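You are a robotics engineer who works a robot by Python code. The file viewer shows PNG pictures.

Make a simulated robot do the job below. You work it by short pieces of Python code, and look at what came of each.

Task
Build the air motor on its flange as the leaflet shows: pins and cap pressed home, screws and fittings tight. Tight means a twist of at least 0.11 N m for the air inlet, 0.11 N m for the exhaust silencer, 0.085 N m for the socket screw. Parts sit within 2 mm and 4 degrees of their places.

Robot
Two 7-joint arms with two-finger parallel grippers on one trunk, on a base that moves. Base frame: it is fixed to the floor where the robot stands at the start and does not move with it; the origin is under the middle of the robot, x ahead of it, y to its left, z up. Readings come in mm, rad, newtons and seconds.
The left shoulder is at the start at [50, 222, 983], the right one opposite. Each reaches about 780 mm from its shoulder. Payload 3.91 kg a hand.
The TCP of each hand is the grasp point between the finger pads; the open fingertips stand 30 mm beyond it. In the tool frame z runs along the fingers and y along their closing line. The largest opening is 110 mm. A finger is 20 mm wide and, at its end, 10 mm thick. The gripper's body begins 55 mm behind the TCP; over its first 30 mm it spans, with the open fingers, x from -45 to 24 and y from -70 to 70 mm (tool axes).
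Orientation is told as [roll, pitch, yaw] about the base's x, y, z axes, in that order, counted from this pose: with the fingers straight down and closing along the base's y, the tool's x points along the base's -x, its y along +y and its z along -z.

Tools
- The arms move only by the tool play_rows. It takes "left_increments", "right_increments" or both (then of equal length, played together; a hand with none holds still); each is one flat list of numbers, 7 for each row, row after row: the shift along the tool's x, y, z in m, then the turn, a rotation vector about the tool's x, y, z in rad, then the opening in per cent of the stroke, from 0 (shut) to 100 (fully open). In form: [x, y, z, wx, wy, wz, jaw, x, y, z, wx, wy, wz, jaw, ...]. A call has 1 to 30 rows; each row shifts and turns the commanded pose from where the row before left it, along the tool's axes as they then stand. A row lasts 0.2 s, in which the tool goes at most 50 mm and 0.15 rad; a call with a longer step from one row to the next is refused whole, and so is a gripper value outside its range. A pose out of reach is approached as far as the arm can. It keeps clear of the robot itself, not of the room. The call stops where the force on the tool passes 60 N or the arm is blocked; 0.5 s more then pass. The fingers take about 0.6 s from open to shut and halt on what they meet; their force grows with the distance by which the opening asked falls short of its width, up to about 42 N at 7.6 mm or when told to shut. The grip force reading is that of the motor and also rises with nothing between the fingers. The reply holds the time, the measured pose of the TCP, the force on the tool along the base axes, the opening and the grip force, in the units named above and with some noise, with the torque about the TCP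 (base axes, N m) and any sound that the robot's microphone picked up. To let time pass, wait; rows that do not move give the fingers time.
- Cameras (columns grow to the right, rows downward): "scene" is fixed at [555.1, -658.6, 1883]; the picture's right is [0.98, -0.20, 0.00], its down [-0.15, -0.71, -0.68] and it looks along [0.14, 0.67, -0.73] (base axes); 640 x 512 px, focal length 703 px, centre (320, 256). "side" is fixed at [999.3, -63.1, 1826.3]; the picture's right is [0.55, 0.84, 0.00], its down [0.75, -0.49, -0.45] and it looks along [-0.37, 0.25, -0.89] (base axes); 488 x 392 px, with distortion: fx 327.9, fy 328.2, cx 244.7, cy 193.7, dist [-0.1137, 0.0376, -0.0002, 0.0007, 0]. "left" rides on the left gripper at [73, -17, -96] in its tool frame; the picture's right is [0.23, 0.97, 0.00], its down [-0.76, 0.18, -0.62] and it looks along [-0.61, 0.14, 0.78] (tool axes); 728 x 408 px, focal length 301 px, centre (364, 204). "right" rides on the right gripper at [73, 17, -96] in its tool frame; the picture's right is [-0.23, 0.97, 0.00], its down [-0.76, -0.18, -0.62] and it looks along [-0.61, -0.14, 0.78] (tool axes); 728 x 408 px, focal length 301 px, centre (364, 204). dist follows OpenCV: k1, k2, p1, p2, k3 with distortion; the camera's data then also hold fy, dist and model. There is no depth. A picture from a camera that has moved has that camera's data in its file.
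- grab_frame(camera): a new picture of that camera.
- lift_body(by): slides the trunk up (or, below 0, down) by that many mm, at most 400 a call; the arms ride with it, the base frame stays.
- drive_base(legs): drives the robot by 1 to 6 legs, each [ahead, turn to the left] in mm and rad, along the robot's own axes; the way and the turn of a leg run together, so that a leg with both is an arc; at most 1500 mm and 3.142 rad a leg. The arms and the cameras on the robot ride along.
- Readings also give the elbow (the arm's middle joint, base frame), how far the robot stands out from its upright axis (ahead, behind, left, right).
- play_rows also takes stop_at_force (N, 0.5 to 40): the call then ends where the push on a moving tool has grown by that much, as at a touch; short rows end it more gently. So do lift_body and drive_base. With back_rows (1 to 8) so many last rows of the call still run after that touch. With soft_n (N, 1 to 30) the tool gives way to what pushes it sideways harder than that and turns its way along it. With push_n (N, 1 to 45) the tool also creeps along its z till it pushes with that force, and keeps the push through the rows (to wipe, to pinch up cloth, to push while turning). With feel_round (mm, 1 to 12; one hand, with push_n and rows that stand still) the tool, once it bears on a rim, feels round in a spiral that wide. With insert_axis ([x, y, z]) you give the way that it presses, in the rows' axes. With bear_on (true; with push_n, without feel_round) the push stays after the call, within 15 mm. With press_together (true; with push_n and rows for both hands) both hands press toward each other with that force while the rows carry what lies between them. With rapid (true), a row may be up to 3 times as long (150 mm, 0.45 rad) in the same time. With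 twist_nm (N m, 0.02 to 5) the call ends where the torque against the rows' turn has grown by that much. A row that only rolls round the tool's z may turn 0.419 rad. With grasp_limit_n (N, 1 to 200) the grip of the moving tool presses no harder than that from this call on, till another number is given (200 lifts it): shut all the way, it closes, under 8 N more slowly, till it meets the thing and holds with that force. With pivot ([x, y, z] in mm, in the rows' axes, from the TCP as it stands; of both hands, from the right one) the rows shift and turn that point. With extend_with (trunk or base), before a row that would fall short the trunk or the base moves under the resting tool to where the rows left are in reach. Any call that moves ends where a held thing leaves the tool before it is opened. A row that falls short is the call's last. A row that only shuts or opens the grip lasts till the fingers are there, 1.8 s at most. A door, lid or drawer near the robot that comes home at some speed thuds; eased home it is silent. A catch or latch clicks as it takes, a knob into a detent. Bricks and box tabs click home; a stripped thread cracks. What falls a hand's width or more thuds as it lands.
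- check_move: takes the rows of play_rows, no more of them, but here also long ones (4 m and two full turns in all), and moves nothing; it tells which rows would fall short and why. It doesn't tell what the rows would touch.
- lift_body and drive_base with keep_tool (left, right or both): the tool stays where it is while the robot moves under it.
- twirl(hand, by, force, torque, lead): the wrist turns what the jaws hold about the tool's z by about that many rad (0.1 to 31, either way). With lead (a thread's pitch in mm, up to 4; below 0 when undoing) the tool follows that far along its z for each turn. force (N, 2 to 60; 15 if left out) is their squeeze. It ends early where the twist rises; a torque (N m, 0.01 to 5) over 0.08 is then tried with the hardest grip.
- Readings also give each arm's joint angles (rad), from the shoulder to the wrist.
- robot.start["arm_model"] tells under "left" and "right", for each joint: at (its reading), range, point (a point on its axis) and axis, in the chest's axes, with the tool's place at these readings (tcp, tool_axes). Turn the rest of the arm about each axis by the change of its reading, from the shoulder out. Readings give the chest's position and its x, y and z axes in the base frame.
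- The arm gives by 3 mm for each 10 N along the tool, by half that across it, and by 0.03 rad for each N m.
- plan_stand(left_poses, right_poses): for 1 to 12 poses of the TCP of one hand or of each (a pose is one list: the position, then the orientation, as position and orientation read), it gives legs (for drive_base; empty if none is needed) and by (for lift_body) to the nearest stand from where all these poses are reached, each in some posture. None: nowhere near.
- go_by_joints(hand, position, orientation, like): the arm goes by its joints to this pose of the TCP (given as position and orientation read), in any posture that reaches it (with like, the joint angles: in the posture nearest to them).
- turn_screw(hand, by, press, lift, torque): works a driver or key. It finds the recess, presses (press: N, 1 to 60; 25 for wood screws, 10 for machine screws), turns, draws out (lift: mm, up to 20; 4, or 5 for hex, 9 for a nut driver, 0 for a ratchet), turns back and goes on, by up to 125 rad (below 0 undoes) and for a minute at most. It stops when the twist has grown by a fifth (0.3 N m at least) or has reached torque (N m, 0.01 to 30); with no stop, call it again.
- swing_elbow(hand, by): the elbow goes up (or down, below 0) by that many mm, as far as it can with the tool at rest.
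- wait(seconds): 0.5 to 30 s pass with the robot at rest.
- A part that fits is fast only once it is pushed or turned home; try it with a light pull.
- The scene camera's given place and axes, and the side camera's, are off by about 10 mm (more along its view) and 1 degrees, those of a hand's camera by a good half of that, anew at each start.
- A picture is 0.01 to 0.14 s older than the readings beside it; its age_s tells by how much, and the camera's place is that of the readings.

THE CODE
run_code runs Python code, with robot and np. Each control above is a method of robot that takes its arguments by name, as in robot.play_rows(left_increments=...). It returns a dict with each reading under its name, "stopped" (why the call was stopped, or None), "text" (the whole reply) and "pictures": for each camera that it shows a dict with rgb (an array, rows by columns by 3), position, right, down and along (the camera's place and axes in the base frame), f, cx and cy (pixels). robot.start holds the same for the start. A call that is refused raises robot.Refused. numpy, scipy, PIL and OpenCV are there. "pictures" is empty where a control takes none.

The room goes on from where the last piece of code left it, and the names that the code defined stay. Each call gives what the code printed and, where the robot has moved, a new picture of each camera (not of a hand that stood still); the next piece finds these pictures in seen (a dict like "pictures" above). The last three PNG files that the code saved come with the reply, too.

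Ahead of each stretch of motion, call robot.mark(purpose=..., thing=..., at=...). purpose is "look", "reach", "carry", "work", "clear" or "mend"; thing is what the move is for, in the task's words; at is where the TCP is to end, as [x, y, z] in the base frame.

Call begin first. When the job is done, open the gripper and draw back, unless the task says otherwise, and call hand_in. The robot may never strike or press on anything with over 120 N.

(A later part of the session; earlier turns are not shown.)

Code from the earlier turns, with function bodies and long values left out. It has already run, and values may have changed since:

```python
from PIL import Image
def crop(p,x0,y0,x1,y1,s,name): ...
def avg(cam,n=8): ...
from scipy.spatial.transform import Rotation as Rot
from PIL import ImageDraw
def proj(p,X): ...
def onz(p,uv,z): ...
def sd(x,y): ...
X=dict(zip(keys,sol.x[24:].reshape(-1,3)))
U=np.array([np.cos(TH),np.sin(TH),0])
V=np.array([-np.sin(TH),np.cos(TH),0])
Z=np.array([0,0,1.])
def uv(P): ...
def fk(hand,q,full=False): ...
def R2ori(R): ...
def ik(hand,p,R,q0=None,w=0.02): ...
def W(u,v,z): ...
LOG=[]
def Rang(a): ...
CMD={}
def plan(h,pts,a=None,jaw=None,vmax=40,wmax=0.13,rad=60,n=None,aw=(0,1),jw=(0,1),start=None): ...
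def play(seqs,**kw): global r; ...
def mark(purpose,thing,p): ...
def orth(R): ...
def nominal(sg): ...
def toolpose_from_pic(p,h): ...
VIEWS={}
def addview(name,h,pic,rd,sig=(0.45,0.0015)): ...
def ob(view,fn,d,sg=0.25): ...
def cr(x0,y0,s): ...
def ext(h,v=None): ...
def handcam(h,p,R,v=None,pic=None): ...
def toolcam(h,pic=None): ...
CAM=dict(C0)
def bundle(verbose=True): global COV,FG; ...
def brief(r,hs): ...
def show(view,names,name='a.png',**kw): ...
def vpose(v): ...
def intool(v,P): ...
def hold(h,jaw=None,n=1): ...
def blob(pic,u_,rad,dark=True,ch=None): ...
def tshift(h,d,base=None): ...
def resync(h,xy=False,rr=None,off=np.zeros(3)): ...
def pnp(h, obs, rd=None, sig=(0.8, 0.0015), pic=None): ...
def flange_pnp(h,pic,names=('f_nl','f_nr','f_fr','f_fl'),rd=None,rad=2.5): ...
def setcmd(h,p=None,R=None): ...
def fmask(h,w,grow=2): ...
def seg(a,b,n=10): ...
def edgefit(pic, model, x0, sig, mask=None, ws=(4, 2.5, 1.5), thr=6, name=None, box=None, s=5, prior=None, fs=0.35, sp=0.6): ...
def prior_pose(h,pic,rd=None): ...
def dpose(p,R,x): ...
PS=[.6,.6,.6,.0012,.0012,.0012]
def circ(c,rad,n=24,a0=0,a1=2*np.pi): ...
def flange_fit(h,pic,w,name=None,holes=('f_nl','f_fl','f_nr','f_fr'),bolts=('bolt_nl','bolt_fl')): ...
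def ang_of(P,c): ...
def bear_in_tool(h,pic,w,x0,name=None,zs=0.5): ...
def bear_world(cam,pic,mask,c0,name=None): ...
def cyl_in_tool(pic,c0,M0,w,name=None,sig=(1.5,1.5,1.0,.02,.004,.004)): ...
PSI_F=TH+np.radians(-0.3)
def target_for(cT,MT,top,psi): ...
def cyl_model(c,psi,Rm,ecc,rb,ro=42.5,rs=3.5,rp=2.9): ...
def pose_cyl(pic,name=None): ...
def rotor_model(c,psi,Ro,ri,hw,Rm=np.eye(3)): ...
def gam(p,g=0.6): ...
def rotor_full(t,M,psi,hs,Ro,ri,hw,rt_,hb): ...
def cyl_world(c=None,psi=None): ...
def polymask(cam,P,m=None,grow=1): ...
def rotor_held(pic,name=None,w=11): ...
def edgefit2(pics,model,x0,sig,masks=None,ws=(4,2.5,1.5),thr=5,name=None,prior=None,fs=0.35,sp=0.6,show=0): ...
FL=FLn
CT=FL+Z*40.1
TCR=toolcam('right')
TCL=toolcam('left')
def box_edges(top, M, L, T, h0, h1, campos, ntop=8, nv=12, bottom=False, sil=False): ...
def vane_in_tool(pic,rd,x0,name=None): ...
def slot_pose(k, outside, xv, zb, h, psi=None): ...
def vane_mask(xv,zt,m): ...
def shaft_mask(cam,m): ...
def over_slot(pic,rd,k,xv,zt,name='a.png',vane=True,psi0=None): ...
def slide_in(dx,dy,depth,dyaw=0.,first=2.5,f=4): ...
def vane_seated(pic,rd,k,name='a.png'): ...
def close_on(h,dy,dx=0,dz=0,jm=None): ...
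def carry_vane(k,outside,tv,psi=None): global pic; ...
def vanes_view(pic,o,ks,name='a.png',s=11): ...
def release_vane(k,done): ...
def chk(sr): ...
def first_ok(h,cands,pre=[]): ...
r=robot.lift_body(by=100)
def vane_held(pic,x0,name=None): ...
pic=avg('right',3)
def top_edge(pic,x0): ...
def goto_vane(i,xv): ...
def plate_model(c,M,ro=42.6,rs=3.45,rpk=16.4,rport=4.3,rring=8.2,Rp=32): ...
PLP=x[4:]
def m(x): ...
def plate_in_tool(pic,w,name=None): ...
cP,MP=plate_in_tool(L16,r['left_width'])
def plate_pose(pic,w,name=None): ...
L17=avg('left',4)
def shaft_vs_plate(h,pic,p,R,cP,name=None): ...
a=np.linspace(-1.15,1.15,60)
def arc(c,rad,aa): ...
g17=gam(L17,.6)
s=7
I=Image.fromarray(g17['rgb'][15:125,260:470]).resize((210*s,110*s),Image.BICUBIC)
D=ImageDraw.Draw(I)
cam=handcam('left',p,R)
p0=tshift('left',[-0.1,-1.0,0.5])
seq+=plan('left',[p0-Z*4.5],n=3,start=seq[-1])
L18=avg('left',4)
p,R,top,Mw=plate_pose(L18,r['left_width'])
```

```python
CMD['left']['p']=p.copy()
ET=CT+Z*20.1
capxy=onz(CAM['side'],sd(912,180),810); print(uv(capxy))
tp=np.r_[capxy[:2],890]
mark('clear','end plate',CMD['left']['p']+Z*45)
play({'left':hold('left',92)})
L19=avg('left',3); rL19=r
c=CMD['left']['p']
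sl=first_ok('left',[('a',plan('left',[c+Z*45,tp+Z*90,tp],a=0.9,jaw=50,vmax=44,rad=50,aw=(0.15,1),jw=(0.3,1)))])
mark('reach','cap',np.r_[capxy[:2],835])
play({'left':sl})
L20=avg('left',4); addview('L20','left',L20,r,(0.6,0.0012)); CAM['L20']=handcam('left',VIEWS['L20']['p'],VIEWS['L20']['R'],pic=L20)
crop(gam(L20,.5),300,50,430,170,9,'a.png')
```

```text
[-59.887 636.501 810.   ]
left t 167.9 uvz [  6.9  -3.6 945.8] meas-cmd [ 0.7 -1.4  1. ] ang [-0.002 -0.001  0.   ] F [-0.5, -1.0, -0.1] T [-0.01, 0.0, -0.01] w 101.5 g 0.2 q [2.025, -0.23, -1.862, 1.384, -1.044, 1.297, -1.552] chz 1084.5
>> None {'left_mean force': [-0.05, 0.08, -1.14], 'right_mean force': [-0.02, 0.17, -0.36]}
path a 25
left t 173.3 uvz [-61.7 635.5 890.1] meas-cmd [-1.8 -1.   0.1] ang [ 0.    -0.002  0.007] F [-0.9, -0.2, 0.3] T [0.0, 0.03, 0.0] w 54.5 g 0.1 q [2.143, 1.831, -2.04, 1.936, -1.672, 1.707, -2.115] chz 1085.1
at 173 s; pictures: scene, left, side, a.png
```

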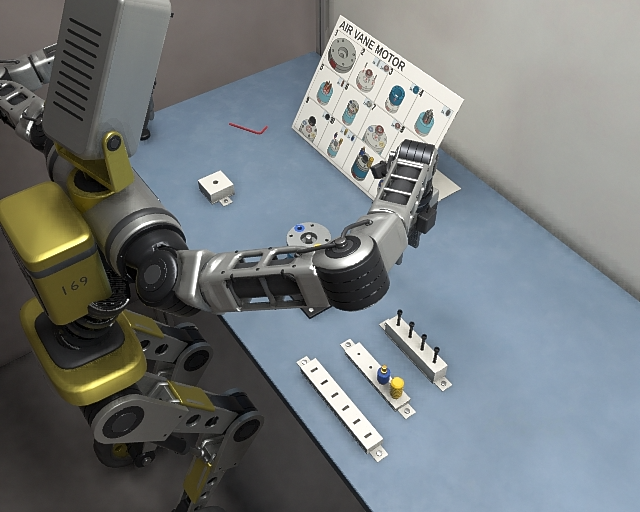

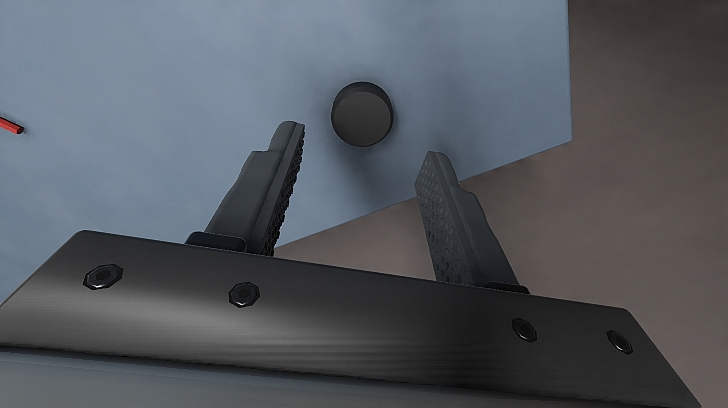

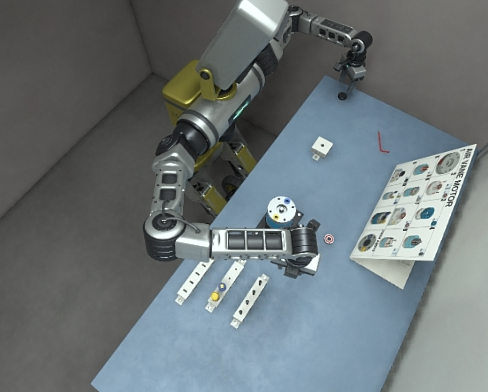

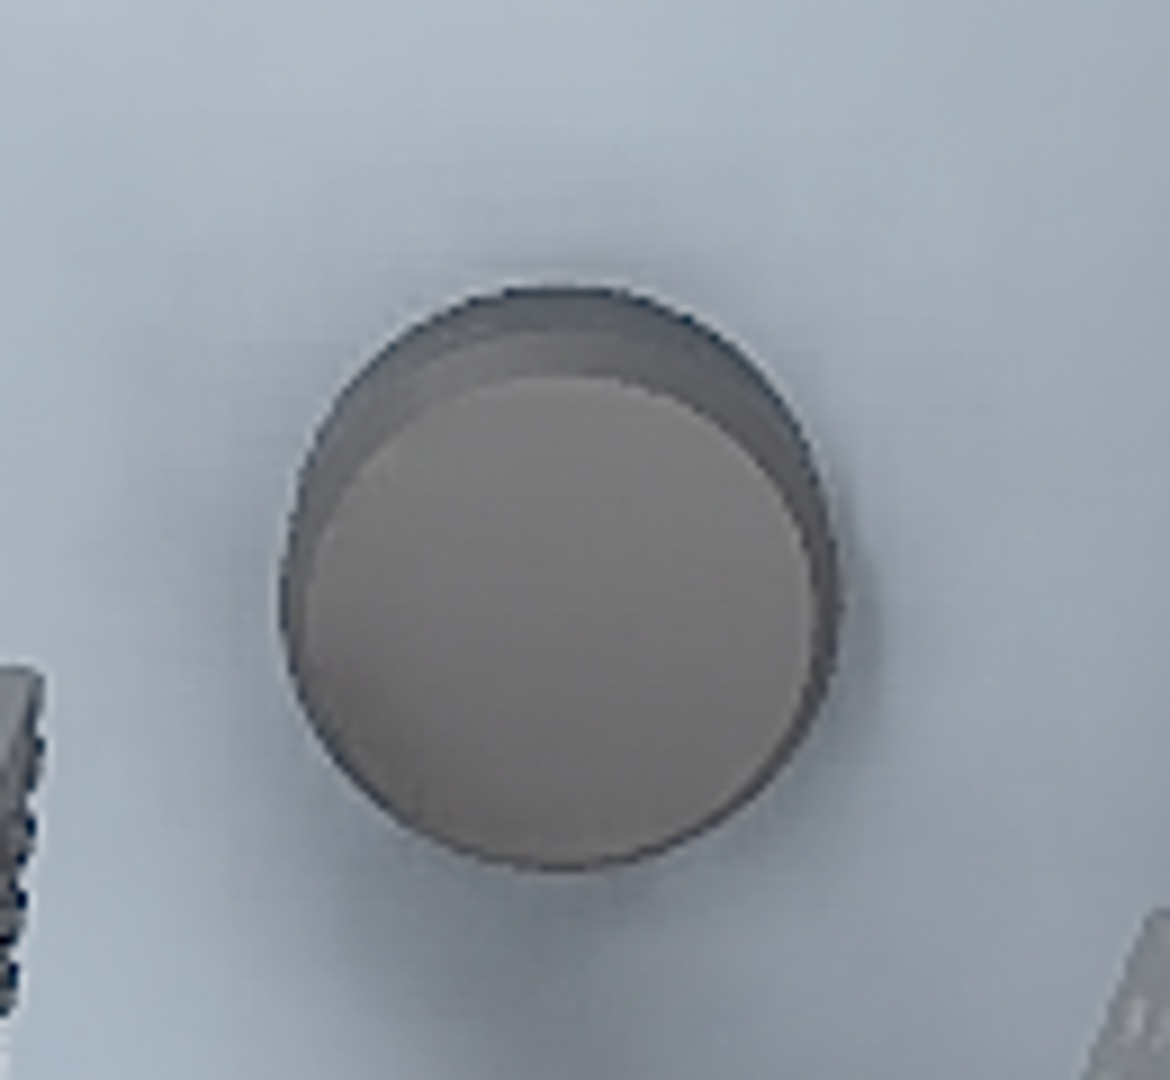

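```python
c=CMD['right']['p']; g=X['b1']+Z*24.8
sr=first_ok('right',[('a',plan('right',[g+Z*70,g],a=[-1.3,0,0],jaw=40,vmax=36,rad=50))])
mark('reach','bearing',g)
play({'right':sr})
pic=avg('right',3)
xb=bear_in_tool('right',pic,r['right_width'],[0,0,24.8],'a.png',1.0)
```

```text
a right hand would fall short: row 6, 7, 8, 9, 10 (row 6: joint 1, 2 at its end (1 is at the shoulder); short by 30.0 mm and 0.0 rad; another posture of the arm r
Traceback (most recent call last):
  File "code85", line 3, in <module>
    sr=first_ok('right',[('a',plan('right',[g+Z*70,g],a=[-1.3,0,0],jaw=40,vmax=36,rad=50))])
  File "code65", line 7, in first_ok
    raise RuntimeError('no path')
RuntimeError: no path
at 173 s; pictures: scene, side
```

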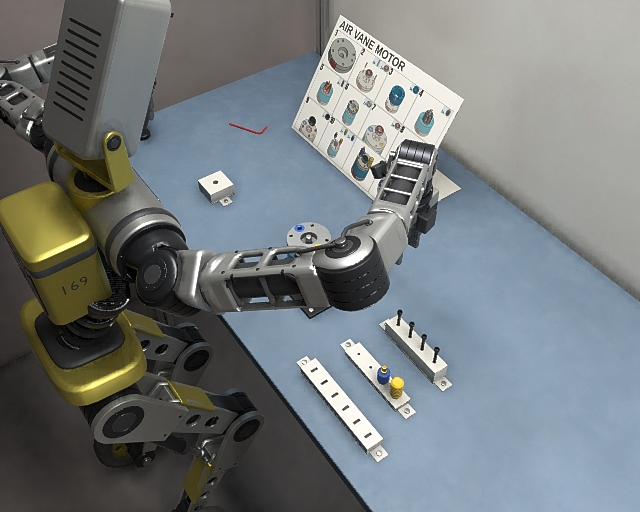

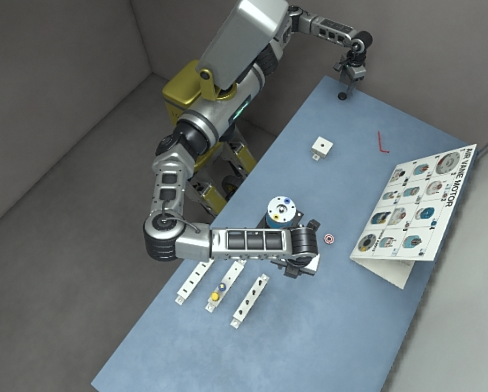

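```python
CH=np.array([347.3,243.3,1084.5]); RC=Rot.from_euler('z',0.405).as_matrix()
qn=np.array(r['right_joint angles'])
def fkw(h,q):
    p,R,pts=fk(h,q,True); return CH+RC@p,RC@R,[CH+RC@a for a in pts]
print(uv(fkw('right',qn)[0]),uv(CMD['right']['p']))
def ikw(h,p,R,q0): return ik(h,RC.T@(p-CH),RC.T@R,np.array(q0))
for tgt_ in (W(175,44,960),W(150,-50,975)):
    q1,e=ikw('right',tgt_,Rang([-1.3,0,0]),[1.9,0.5,-2.0,1.4,-1.2,1.3,-0.7]); print(q1,e)
    for t in np.linspace(0,1,11):
        p,R,pts=fkw('right',qn+(q1-qn)*t); print(round(t,1),uv(p).round(),R[:,2].round(2),'elbow',uv(pts[3]).round())
```

```text
[ 119.52  -150.659  975.93 ] [ 120. -150.  975.]
[ 1.866  0.352 -1.83   1.284 -1.261  1.505 -0.95 ] 6.153598965322643e-05
0.0 [ 120. -151.  976.] [-0.  0. -1.] elbow [-124. -302. 1196.]
0.1 [ 101. -259.  997.] [ 0.05  0.03 -1.  ] elbow [-188. -339. 1198.]
0.2 [  67. -332.  986.] [ 0.06  0.13 -0.99] elbow [-241. -366. 1170.]
0.3 [  42. -360.  946.] [ 0.03  0.27 -0.96] elbow [-271. -380. 1121.]
0.4 [  43. -341.  895.] [-0.03  0.43 -0.9 ] elbow [-270. -382. 1065.]
0.5 [  67. -282.  857.] [-0.12  0.55 -0.83] elbow [-240. -370. 1017.]
0.6 [ 102. -198.  844.] [-0.24  0.59 -0.77] elbow [-187. -347.  990.]
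0.7 [ 131. -108.  856.] [-0.33  0.53 -0.78] elbow [-125. -312.  994.]
0.8 [149. -30. 883.] [-0.35  0.4  -0.85] elbow [ -68. -269. 1029.]
0.9 [160.  23. 917.] [-0.24  0.21 -0.95] elbow [ -30. -220. 1089.]
1.0 [175.  44. 960.] [ 0.  0. -1.] elbow [ -20. -168. 1163.]
[ 1.949  0.643 -1.87   1.505 -1.267  1.528 -1.024] 0.0013652391003578543
0.0 [ 120. -151.  976.] [-0.  0. -1.] elbow [-124. -302. 1196.]
0.1 [ 101. -249. 1001.] [ 0.06  0.01 -1.  ] elbow [-185. -335. 1205.]
0.2 [  67. -318.  999.] [ 0.07  0.07 -0.99] elbow [-237. -360. 1186.]
0.3 [  41. -349.  971.] [ 0.05  0.19 -0.98] elbow [-270. -376. 1147.]
0.4 [  35. -341.  931.] [-0.    0.33 -0.94] elbow [-277. -383. 1099.]
0.5 [  50. -299.  897.] [-0.08  0.44 -0.89] elbow [-258. -380. 1055.]
0.6 [  78. -235.  882.] [-0.16  0.5  -0.85] elbow [-216. -367. 1029.]
0.7 [ 105. -164.  888.] [-0.24  0.47 -0.85] elbow [-164. -346. 1027.]
0.8 [ 124. -102.  908.] [-0.26  0.36 -0.89] elbow [-113. -318. 1053.]
0.9 [137. -62. 937.] [-0.18  0.2  -0.96] elbow [ -75. -285. 1104.]
1.0 [150. -50. 975.] [ 0.  0. -1.] elbow [ -61. -247. 1171.]
at 173 s; pictures: none, as the robot has not moved
```

```python
mark('reach','bearing',X['b1']+Z*24.8)
play({'right':plan('right',[CMD['right']['p']+Z*40],vmax=30)})
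tgt_=W(170,30,1010); Rt=Rang([-1.3,0,0])
q1,e=ikw('right',tgt_,Rt,[1.9,0.5,-2.0,1.4,-1.2,1.3,-0.7]); print(q1,e)
try:
    r=robot.go_by_joints(hand='right',position=[float(a) for a in tgt_],orientation=[float(a) for a in R2ori(Rt)],like=[float(a) for a in q1]); LOG.append(r)
    CMD['right']=dict(p=tgt_,a=np.array([-1.3,0,0]),jaw=CMD['right']['jaw']); brief(r,['right'])
except robot.Refused as e: print('refused',e)
```

```text
right t 174.1 uvz [ 118.8 -149.7 1016.7] meas-cmd [-1.2  0.3  1.7] ang [-0.005 -0.     0.   ] F [-0.2, -0.3, -0.1] T [0.03, 0.0, 0.0] w 43.9 g 0.1 q [-0.86, 2.288, 0.956, 1.599, -1.129, 1.524, -1.237] chz 1085.0
[ 1.992  0.373 -1.87   1.278 -1.158  1.56  -0.992] 7.904701640046243e-05
right t 180.2 uvz [ 170.3   30.4 1009.1] meas-cmd [ 0.3  0.4 -0.9] ang [ 0.002 -0.002  0.   ] F [-0.1, 0.5, 0.5] T [0.0, 0.01, 0.01] w 43.9 g 0.1 q [1.962, 0.382, -1.822, 1.279, -1.196, 1.583, -0.983] chz 1085.0
at 180 s; pictures: scene, right, side
```

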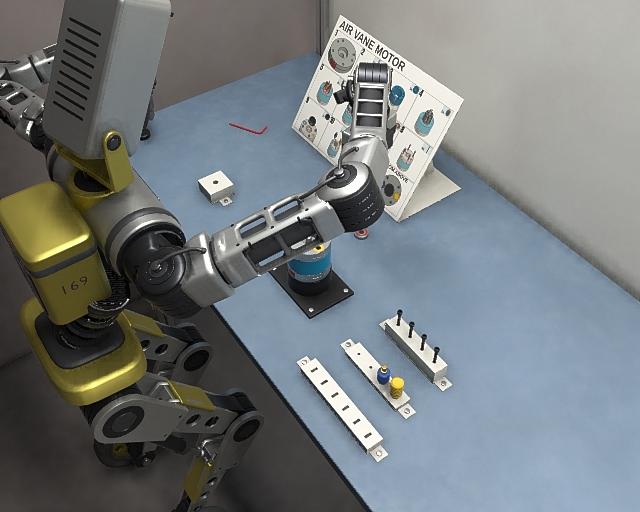

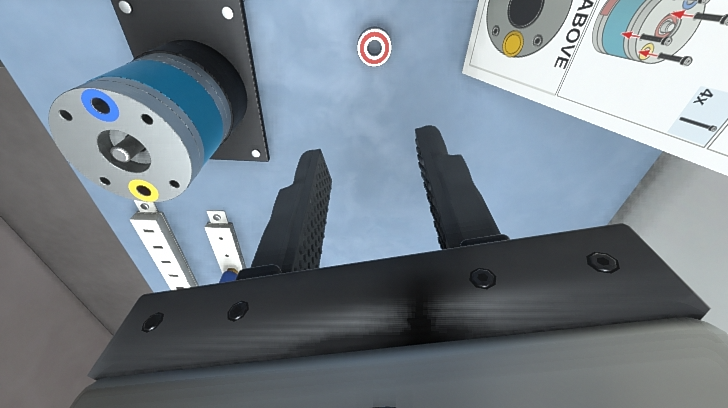

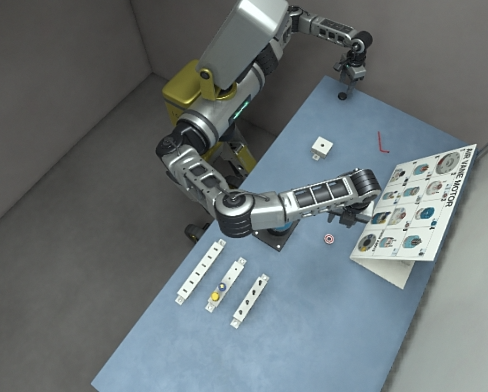

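```python
R19=avg('right',4); addview('R19','right',R19,r,(0.6,0.0012)); CAM['R19']=handcam('right',VIEWS['R19']['p'],VIEWS['R19']['R'],pic=R19)
crop(R19,30,20,280,220,5,'b.png')
g=X['b1']+Z*24.6
sr=first_ok('right',[('a',plan('right',[g+Z*50,g],a=[-1.3,0,0],jaw=38,vmax=34,rad=50))])
play({'right':sr})
pic=avg('right',3)
xb=bear_in_tool('right',pic,r['right_width'],[0,0,24.6],'a.png',1.0)
```

```text
path a 8
right t 182.3 uvz [175.2  46.6 834.5] meas-cmd [0.3 2.4 0.1] ang [ 0.001  0.002 -0.003] F [-0.2, -0.5, 0.7] T [-0.02, 0.01, 0.02] w 42.1 g 0.0 q [1.681, 0.323, -1.96, 1.283, -1.361, 1.269, -0.927] chz 1082.6
[ 0.852 -0.307 24.667] [0.363 0.122 0.595] [(26, 0.12, 0.41), (17, -0.12, 0.22)]
at 182 s; pictures: scene, right, side, b.png, a.png
```

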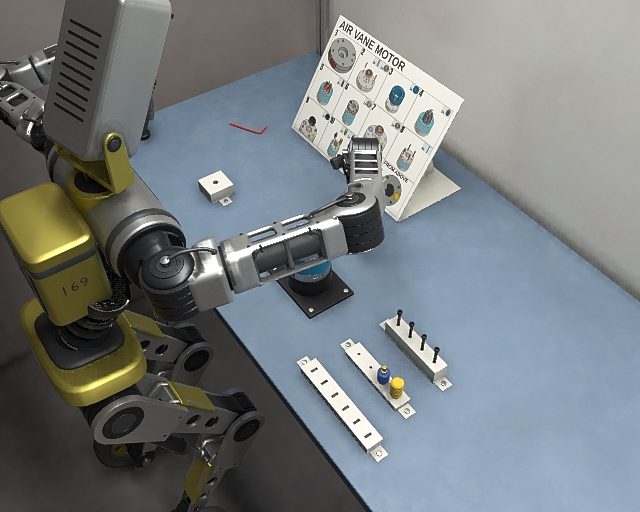

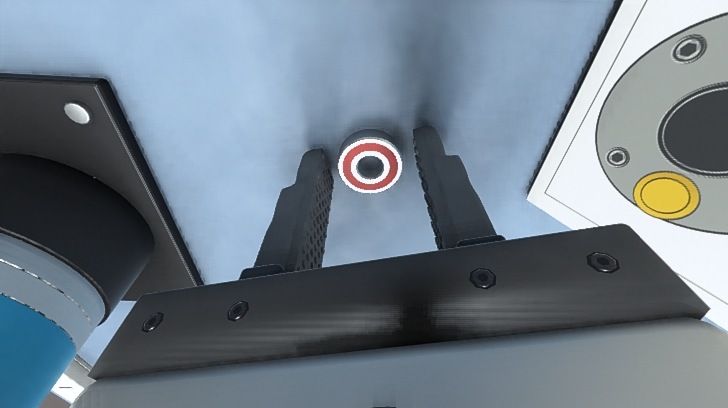

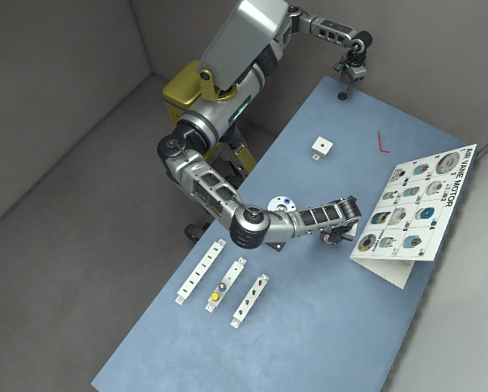

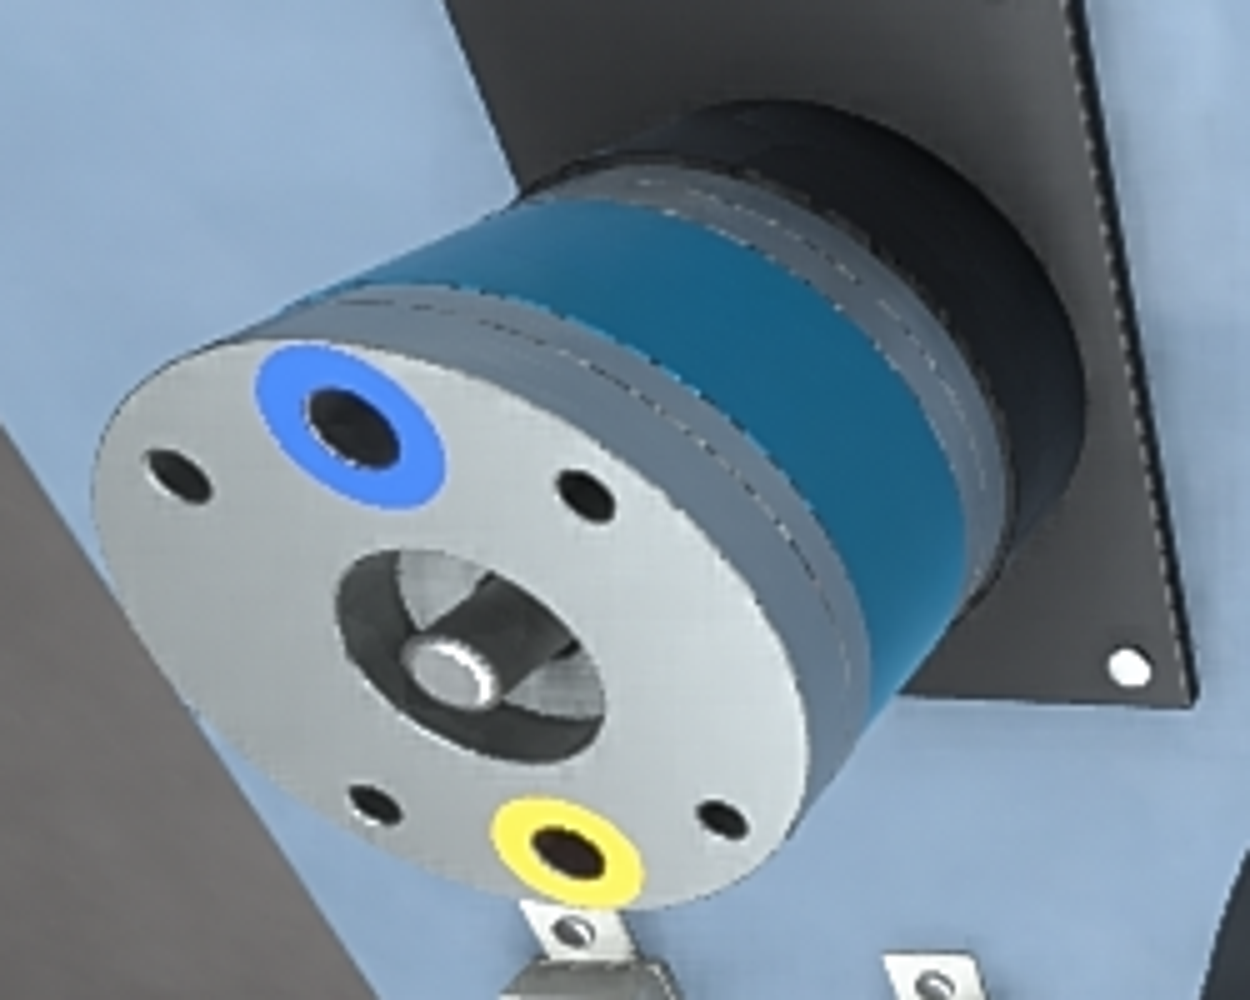

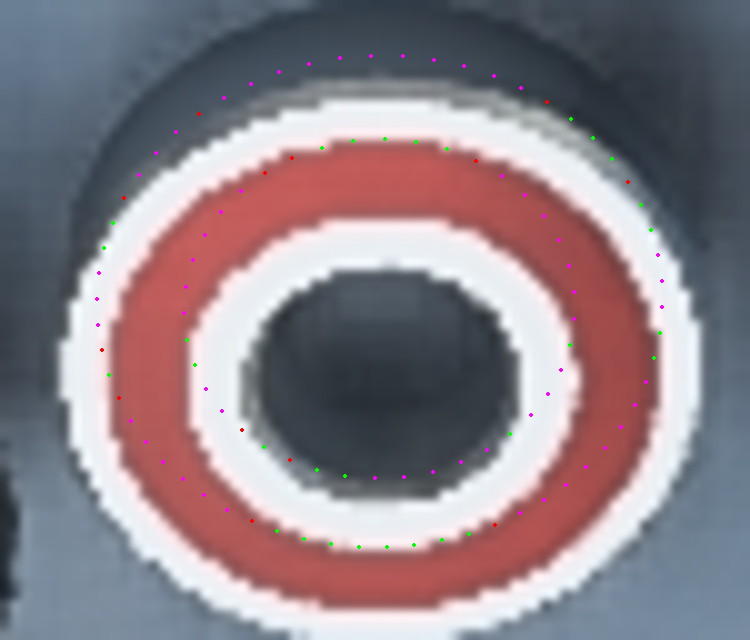

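```python
xb=bear_in_tool('right',pic,r['right_width'],[-2.5,-0.7,24.6],'a.png',1.0)
```

```text
[-3.196 -1.041 24.694] [0.228 0.067 0.369] [(60, 0.11, 0.12), (40, -0.29, 0.29)]
at 182 s; pictures: a.png
```

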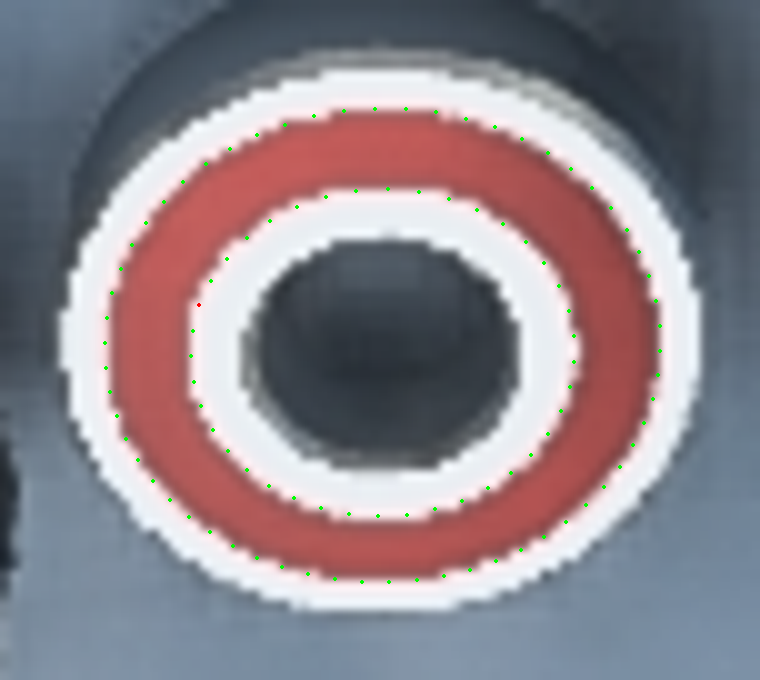

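```python
CMD['right']['p']=CMD['right']['p']+np.array([0,0,0])
play({'right':close_on('right',-0.8,dx=-2.6,jm=35)})
pic=avg('right',2); xb=bear_in_tool('right',pic,r['right_width'],[-0.6,0,24.7],None,0.3)
p,R=prior_pose('right',pic); print(p-CMD['right']['p'],X['b1']-R@xb-CMD['right']['p'])
CMD['right']['p']=CMD['right']['p']+0.6*(p-CMD['right']['p'])
Rt=Rang(CMD['right']['a']); tp=ET+U*0.2-V*0.3+Z*(5+4.5+10)-Rt@xb
c=CMD['right']['p']
sr=first_ok('right',[('a',plan('right',[c+Z*140,tp+Z*14,tp],vmax=34,rad=60))]); print([uv(s['p']).round().tolist() for s in sr])
mark('carry','bearing',ET+Z*31)
play({'right':sr})
R20=avg('right',3)
xb=bear_in_tool('right',R20,r['right_width'],xb,None,0.3)
def plate_world(x=np.zeros(3),psi=0.): return plate_model(ET+x,Rot.from_euler('z',PSI_F+0.001+psi).as_matrix(),*PLP)
def pose_on_plate(h,pic,mk,name=None,extra=[],rd=None,sig=PS):
    p0,R0_=prior_pose(h,pic,rd)
    def m(y): return [(handcam(h,*dpose(p0,R0_,y)),plate_world(psi=y[6])+extra)]
    y,sdv,info=edgefit2([pic],m,[0]*7,list(sig)+[.006],[mk],name=name,ws=(5,3,1.5)); print('pose',y,info)
    return dpose(p0,R0_,y)+(y[6],)
a=np.linspace(0,2*np.pi,30); mk=polymask(TCR,np.vstack([xb+[0,0,d]+16.2*np.c_[np.cos(a),np.sin(a),0*a] for d in(0,10)]),fmask('right',r['right_width'],1))
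p,R,dpsi=pose_on_plate('right',R20,mk,'a.png')
print('pocket in tool',(ET-p)@R,'bearing',xb,p-CMD['right']['p'])
```

```text
right t 183.0 uvz [174.4  43.  834.3] meas-cmd [-0.4  1.6 -0.1] ang [-0.001  0.002 -0.002] F [0.5, -0.4, 0.5] T [0.0, 0.02, -0.01] w 30.4 g 41.5 q [1.681, 0.332, -1.96, 1.288, -1.363, 1.267, -0.93] chz 1082.6
[-1.932  0.029 24.642] [0.15  0.058 0.237] [(60, 0.09, 0.1), (40, -0.39, 0.39)]
[-0.307  1.747 -0.478] [-2.199  4.117  0.037]
path a 13
[[175.0, 42.0, 838.0], [175.0, 42.0, 851.0], [175.0, 42.0, 872.0], [175.0, 42.0, 902.0], [173.0, 42.0, 935.0], [158.0, 38.0, 963.0], [129.0, 31.0, 977.0], [97.0, 23.0, 981.0], [65.0, 15.0, 983.0], [36.0, 8.0, 985.0], [16.0, 3.0, 984.0], [6.0, 0.0, 979.0], [6.0, 0.0, 974.0]]
right t 185.9 uvz [  4.6  -0.1 975.2] meas-cmd [-1.  -0.2  0.8] ang [-0.001  0.002 -0.004] F [-0.4, -0.2, 0.1] T [0.03, -0.01, -0.02] w 30.4 g 41.8 q [2.077, 0.749, -1.843, 2.112, -1.211, 1.461, -0.541] chz 1082.8
[-1.938  0.031 24.632] [0.151 0.061 0.24 ] [(60, 0.09, 0.12), (40, -0.39, 0.39)]
pose [-0.914 -0.234  0.115  0.     0.     0.    -0.002] [(249, 0.19)]
pocket in tool [-2.129  1.751 44.207] bearing [-1.938  0.031 24.632] [-1.698 -0.533  0.066]
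at 186 s; pictures: scene, right, side, a.png
```

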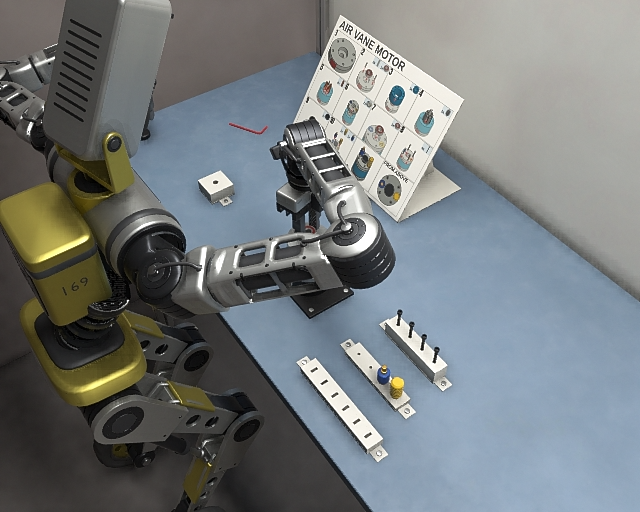

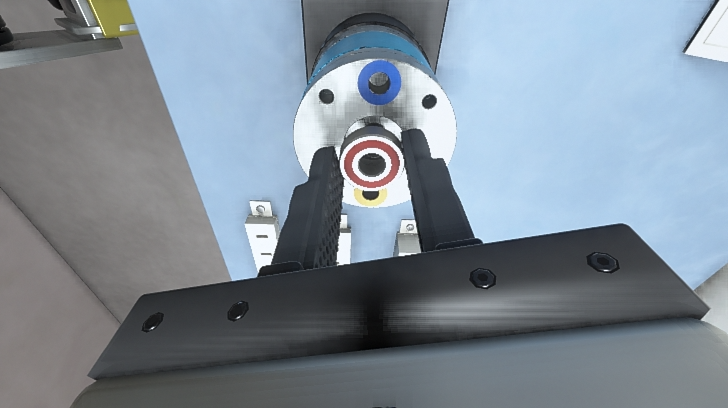

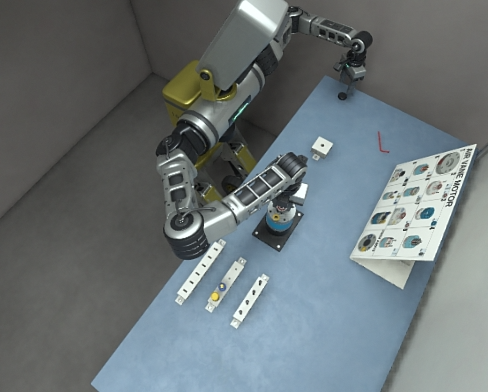

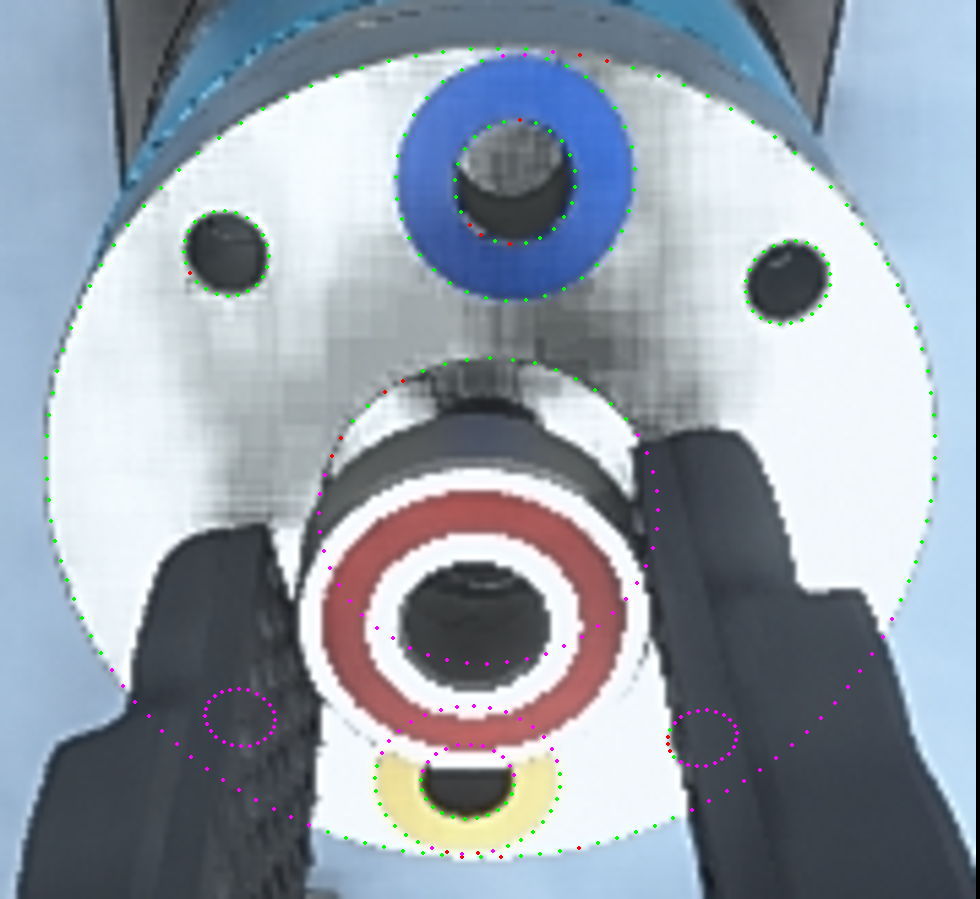

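```python
p0=tshift('right',[-0.15,1.55,2])
seq=plan('right',[p0],n=2); seq+=[seq[-1]]
seq+=plan('right',[p0-Z*11.2],n=5,start=seq[-1])
play({'right':seq},stop_at_force=6)
R21=avg('right',3)
xb=bear_in_tool('right',R21,r['right_width'],xb,None,0.3)
p,R,dpsi=pose_on_plate('right',R21,mk,'a.png')
print('pocket in tool',(ET-p)@R,'bearing',xb,p-CMD['right']['p'])
```

```text
right t 187.8 uvz [  5.8  -1.9 961.3] meas-cmd [-1.2 -2.4  0.1] ang [ 0.001  0.002 -0.005] F [-1.9, 1.7, -0.3] T [0.02, 0.05, 0.02] w 30.4 g 42.0 q [2.049, 0.747, -1.859, 2.117, -1.248, 1.438, -0.538] chz 1082.8
[-1.957  0.005 24.644] [0.154 0.064 0.243] [(58, 0.15, 0.18), (40, -0.4, 0.4)]
pose [-1.691  1.071  0.396  0.001  0.     0.    -0.001] [(258, 0.19)]
pocket in tool [-1.893 -0.034 30.745] bearing [-1.957  0.005 24.644] [-1.451 -0.544 -0.199]
at 188 s; pictures: scene, right, side, a.png
```

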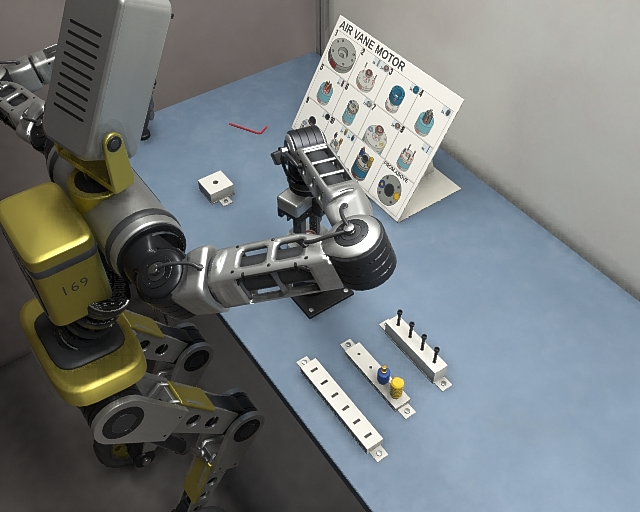

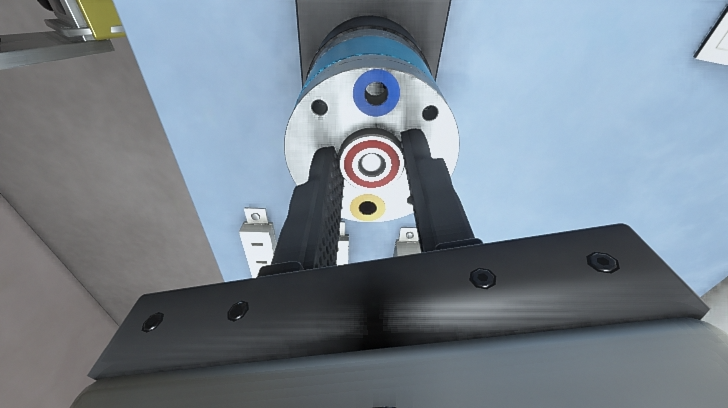

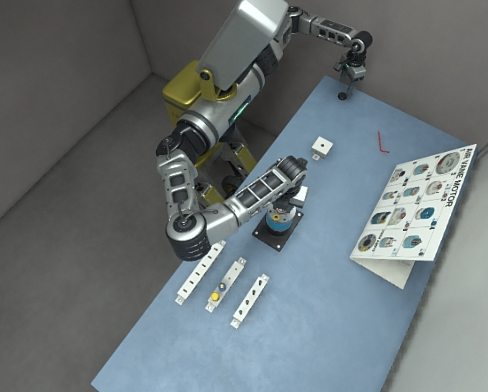

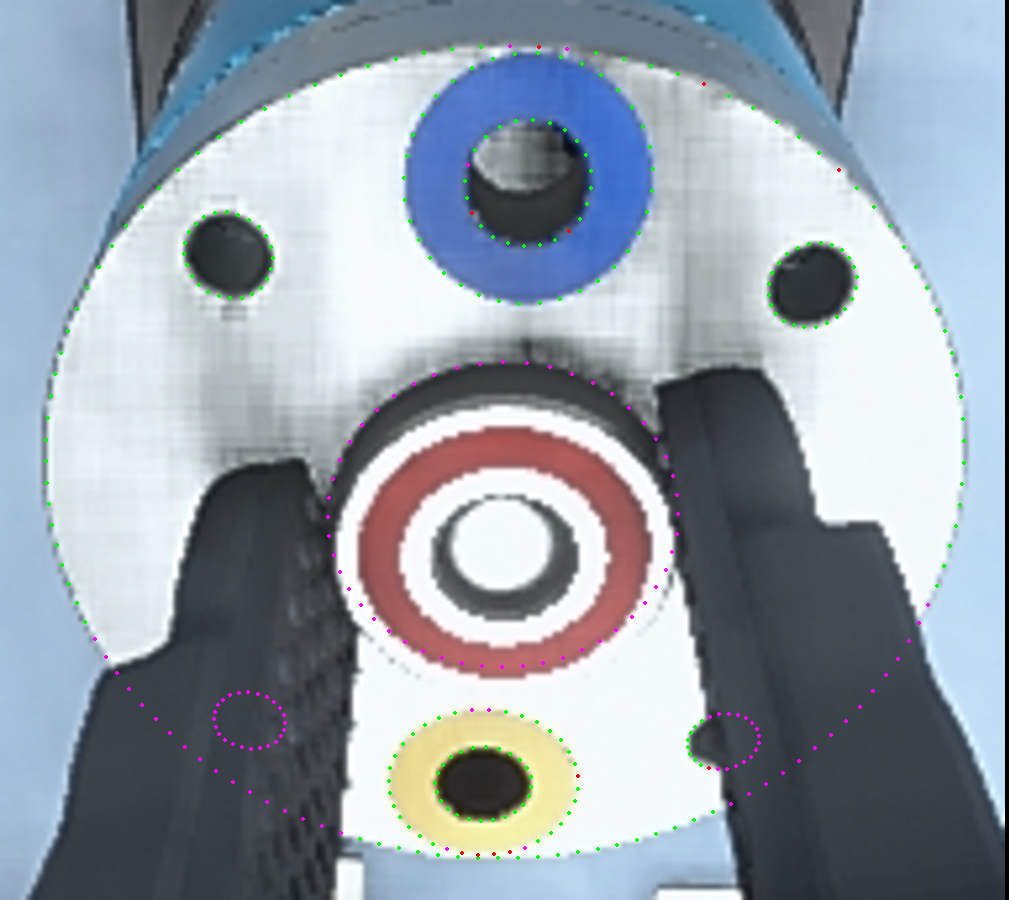

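```python
mark('clear','bearing',CMD['right']['p']+Z*40)
play({'right':hold('right',36)})
R22=avg('right',3)
p,R,dpsi=pose_on_plate('right',R22,fmask('right',r['right_width'],1))
cam=handcam('right',p,R)
def m(x): return [(cam,[circ(ET+x[:3],13.48,60),circ(ET+x[:3],9.45,40)])]
x,sdv,info=edgefit2([R22],m,[0,0,-3.5],[.2,.2,3],[fmask('right',39)],name='a.png',ws=(4,2.5,1.3)); print(x,sdv,info)
crop(R22,320,110,430,210,9,'b.png')
```

```text
right t 188.8 uvz [  6.1  -2.2 961.2] meas-cmd [-1.  -2.6 -0. ] ang [ 0.001 -0.    -0.005] F [-0.8, -0.2, 0.4] T [-0.01, 0.0, -0.01] w 39.3 g 0.0 q [2.047, 0.749, -1.859, 2.117, -1.248, 1.438, -0.539] chz 1082.8
>> None {'left_mean force': [0.03, 0.33, 0.08], 'right_mean force': [-0.58, 0.06, 0.19]}
pose [-1.671  1.144  0.395  0.001  0.     0.    -0.002] [(315, 0.2)]
[ 0.003 -0.198 -3.896] [0.084 0.14  0.287] [(99, 0.16)]
at 189 s; pictures: scene, right, side, a.png, b.png
```

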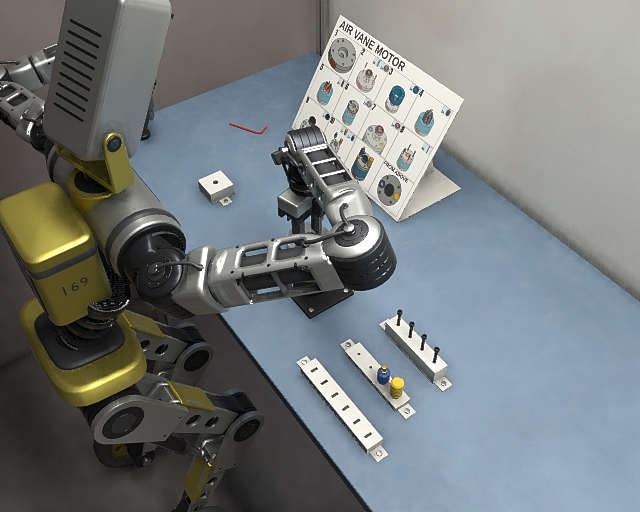

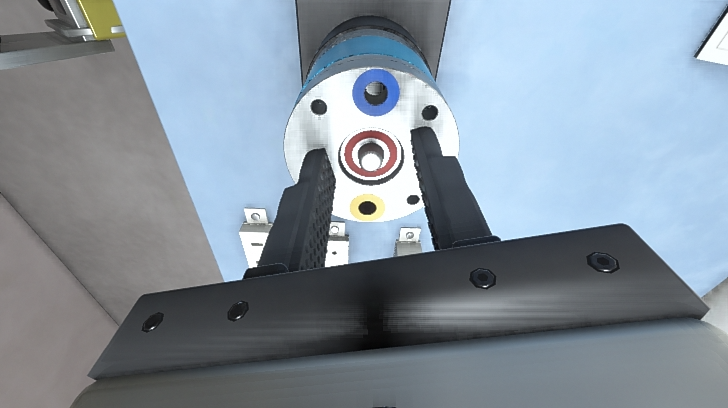

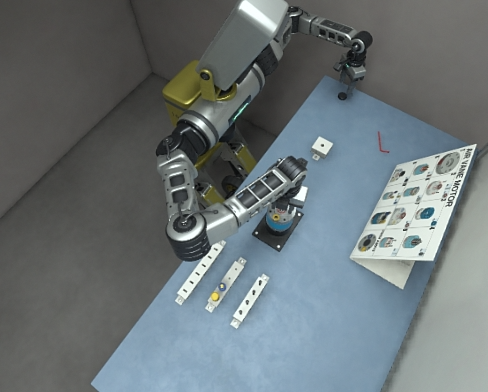

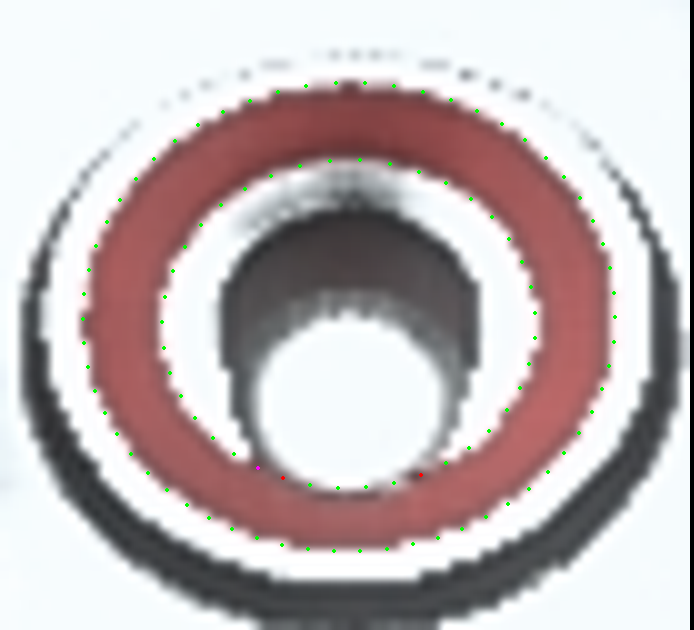

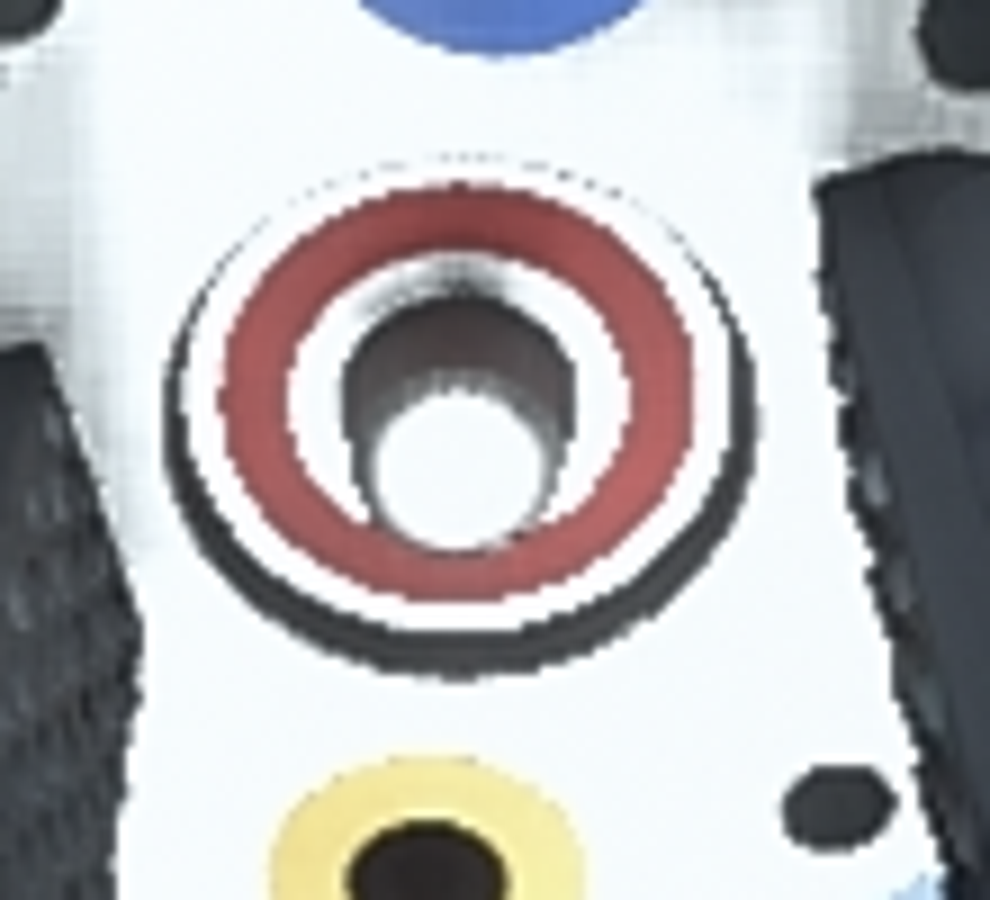

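```python
r22=r
def stack_fit(items,name=None):
    # items: (hand,pic,reading,bolt names); common plate offset relative to flange
    PP=[prior_pose(h,pic,rd) for h,pic,rd,b in items]; n=len(items)
    def azim(i):
        c=handcam(items[i][0],*PP[i])['position']; return ang_of(c,FL),np.arccos(43.2/np.linalg.norm((c-FL)[:2]))
    def m(x):
        o=[]
        for i,(h,pic,rd,bs) in enumerate(items):
            cam=handcam(h,*dpose(*PP[i],x[6+6*i:12+6*i])); az,ha=azim(i); ha*=0.92
            cs=plate_world(U*x[0]+V*x[1]+Z*x[2],x[3]); cs.pop(1)
            cs+=[circ(FL+Z*0.1,x[4],60,a0=az-ha,a1=az+ha)]+[circ(X[b],4.37) for b in bs]
            o.append((cam,cs))
        return o
    x,sdv,info=edgefit2([it[1] for it in items],m,[0,0,0,0,43.15,0]+[0]*6*n,[1,1,.1,.01,.1,1]+PS*n,[fmask(it[0],it[2][it[0]+'_width'],1) for it in items],name=name,ws=(4,2.5,1.5))
    print('plate offset u,v,z,psi,R',x[:5],sdv[:5],info); return x
r19=[q for q in LOG if abs(q['t']-180.2)<0.11][0]
stack_fit([('right',R19,r19,['bolt_nl','bolt_fl','bolt_fr'])],'a.png')
stack_fit([('right',R22,r22,[])],'b.png')
stack_fit([('left',L19,rL19,['bolt_nl','bolt_fr'])])
stack_fit([('right',R19,r19,['bolt_nl','bolt_fl','bolt_fr']),('right',R22,r22,[]),('left',L19,rL19,['bolt_nl','bolt_fr'])]);
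```

```text
plate offset u,v,z,psi,R [ 0.189 -0.576  0.013 -0.002 43.037] [0.162 0.151 0.097 0.002 0.081] [(449, 0.26)]
plate offset u,v,z,psi,R [ 0.437 -0.51  -0.016 -0.001 43.127] [0.154 0.148 0.099 0.002 0.097] [(328, 0.2)]
plate offset u,v,z,psi,R [ 0.591 -0.978  0.051 -0.001 43.19 ] [0.128 0.124 0.095 0.001 0.078] [(431, 0.19)]
plate offset u,v,z,psi,R [ 0.513 -0.659  0.063 -0.001 43.123] [0.076 0.073 0.086 0.001 0.05 ] [(450, 0.29), (328, 0.21), (432, 0.2)]
at 189 s; pictures: a.png, b.png
```

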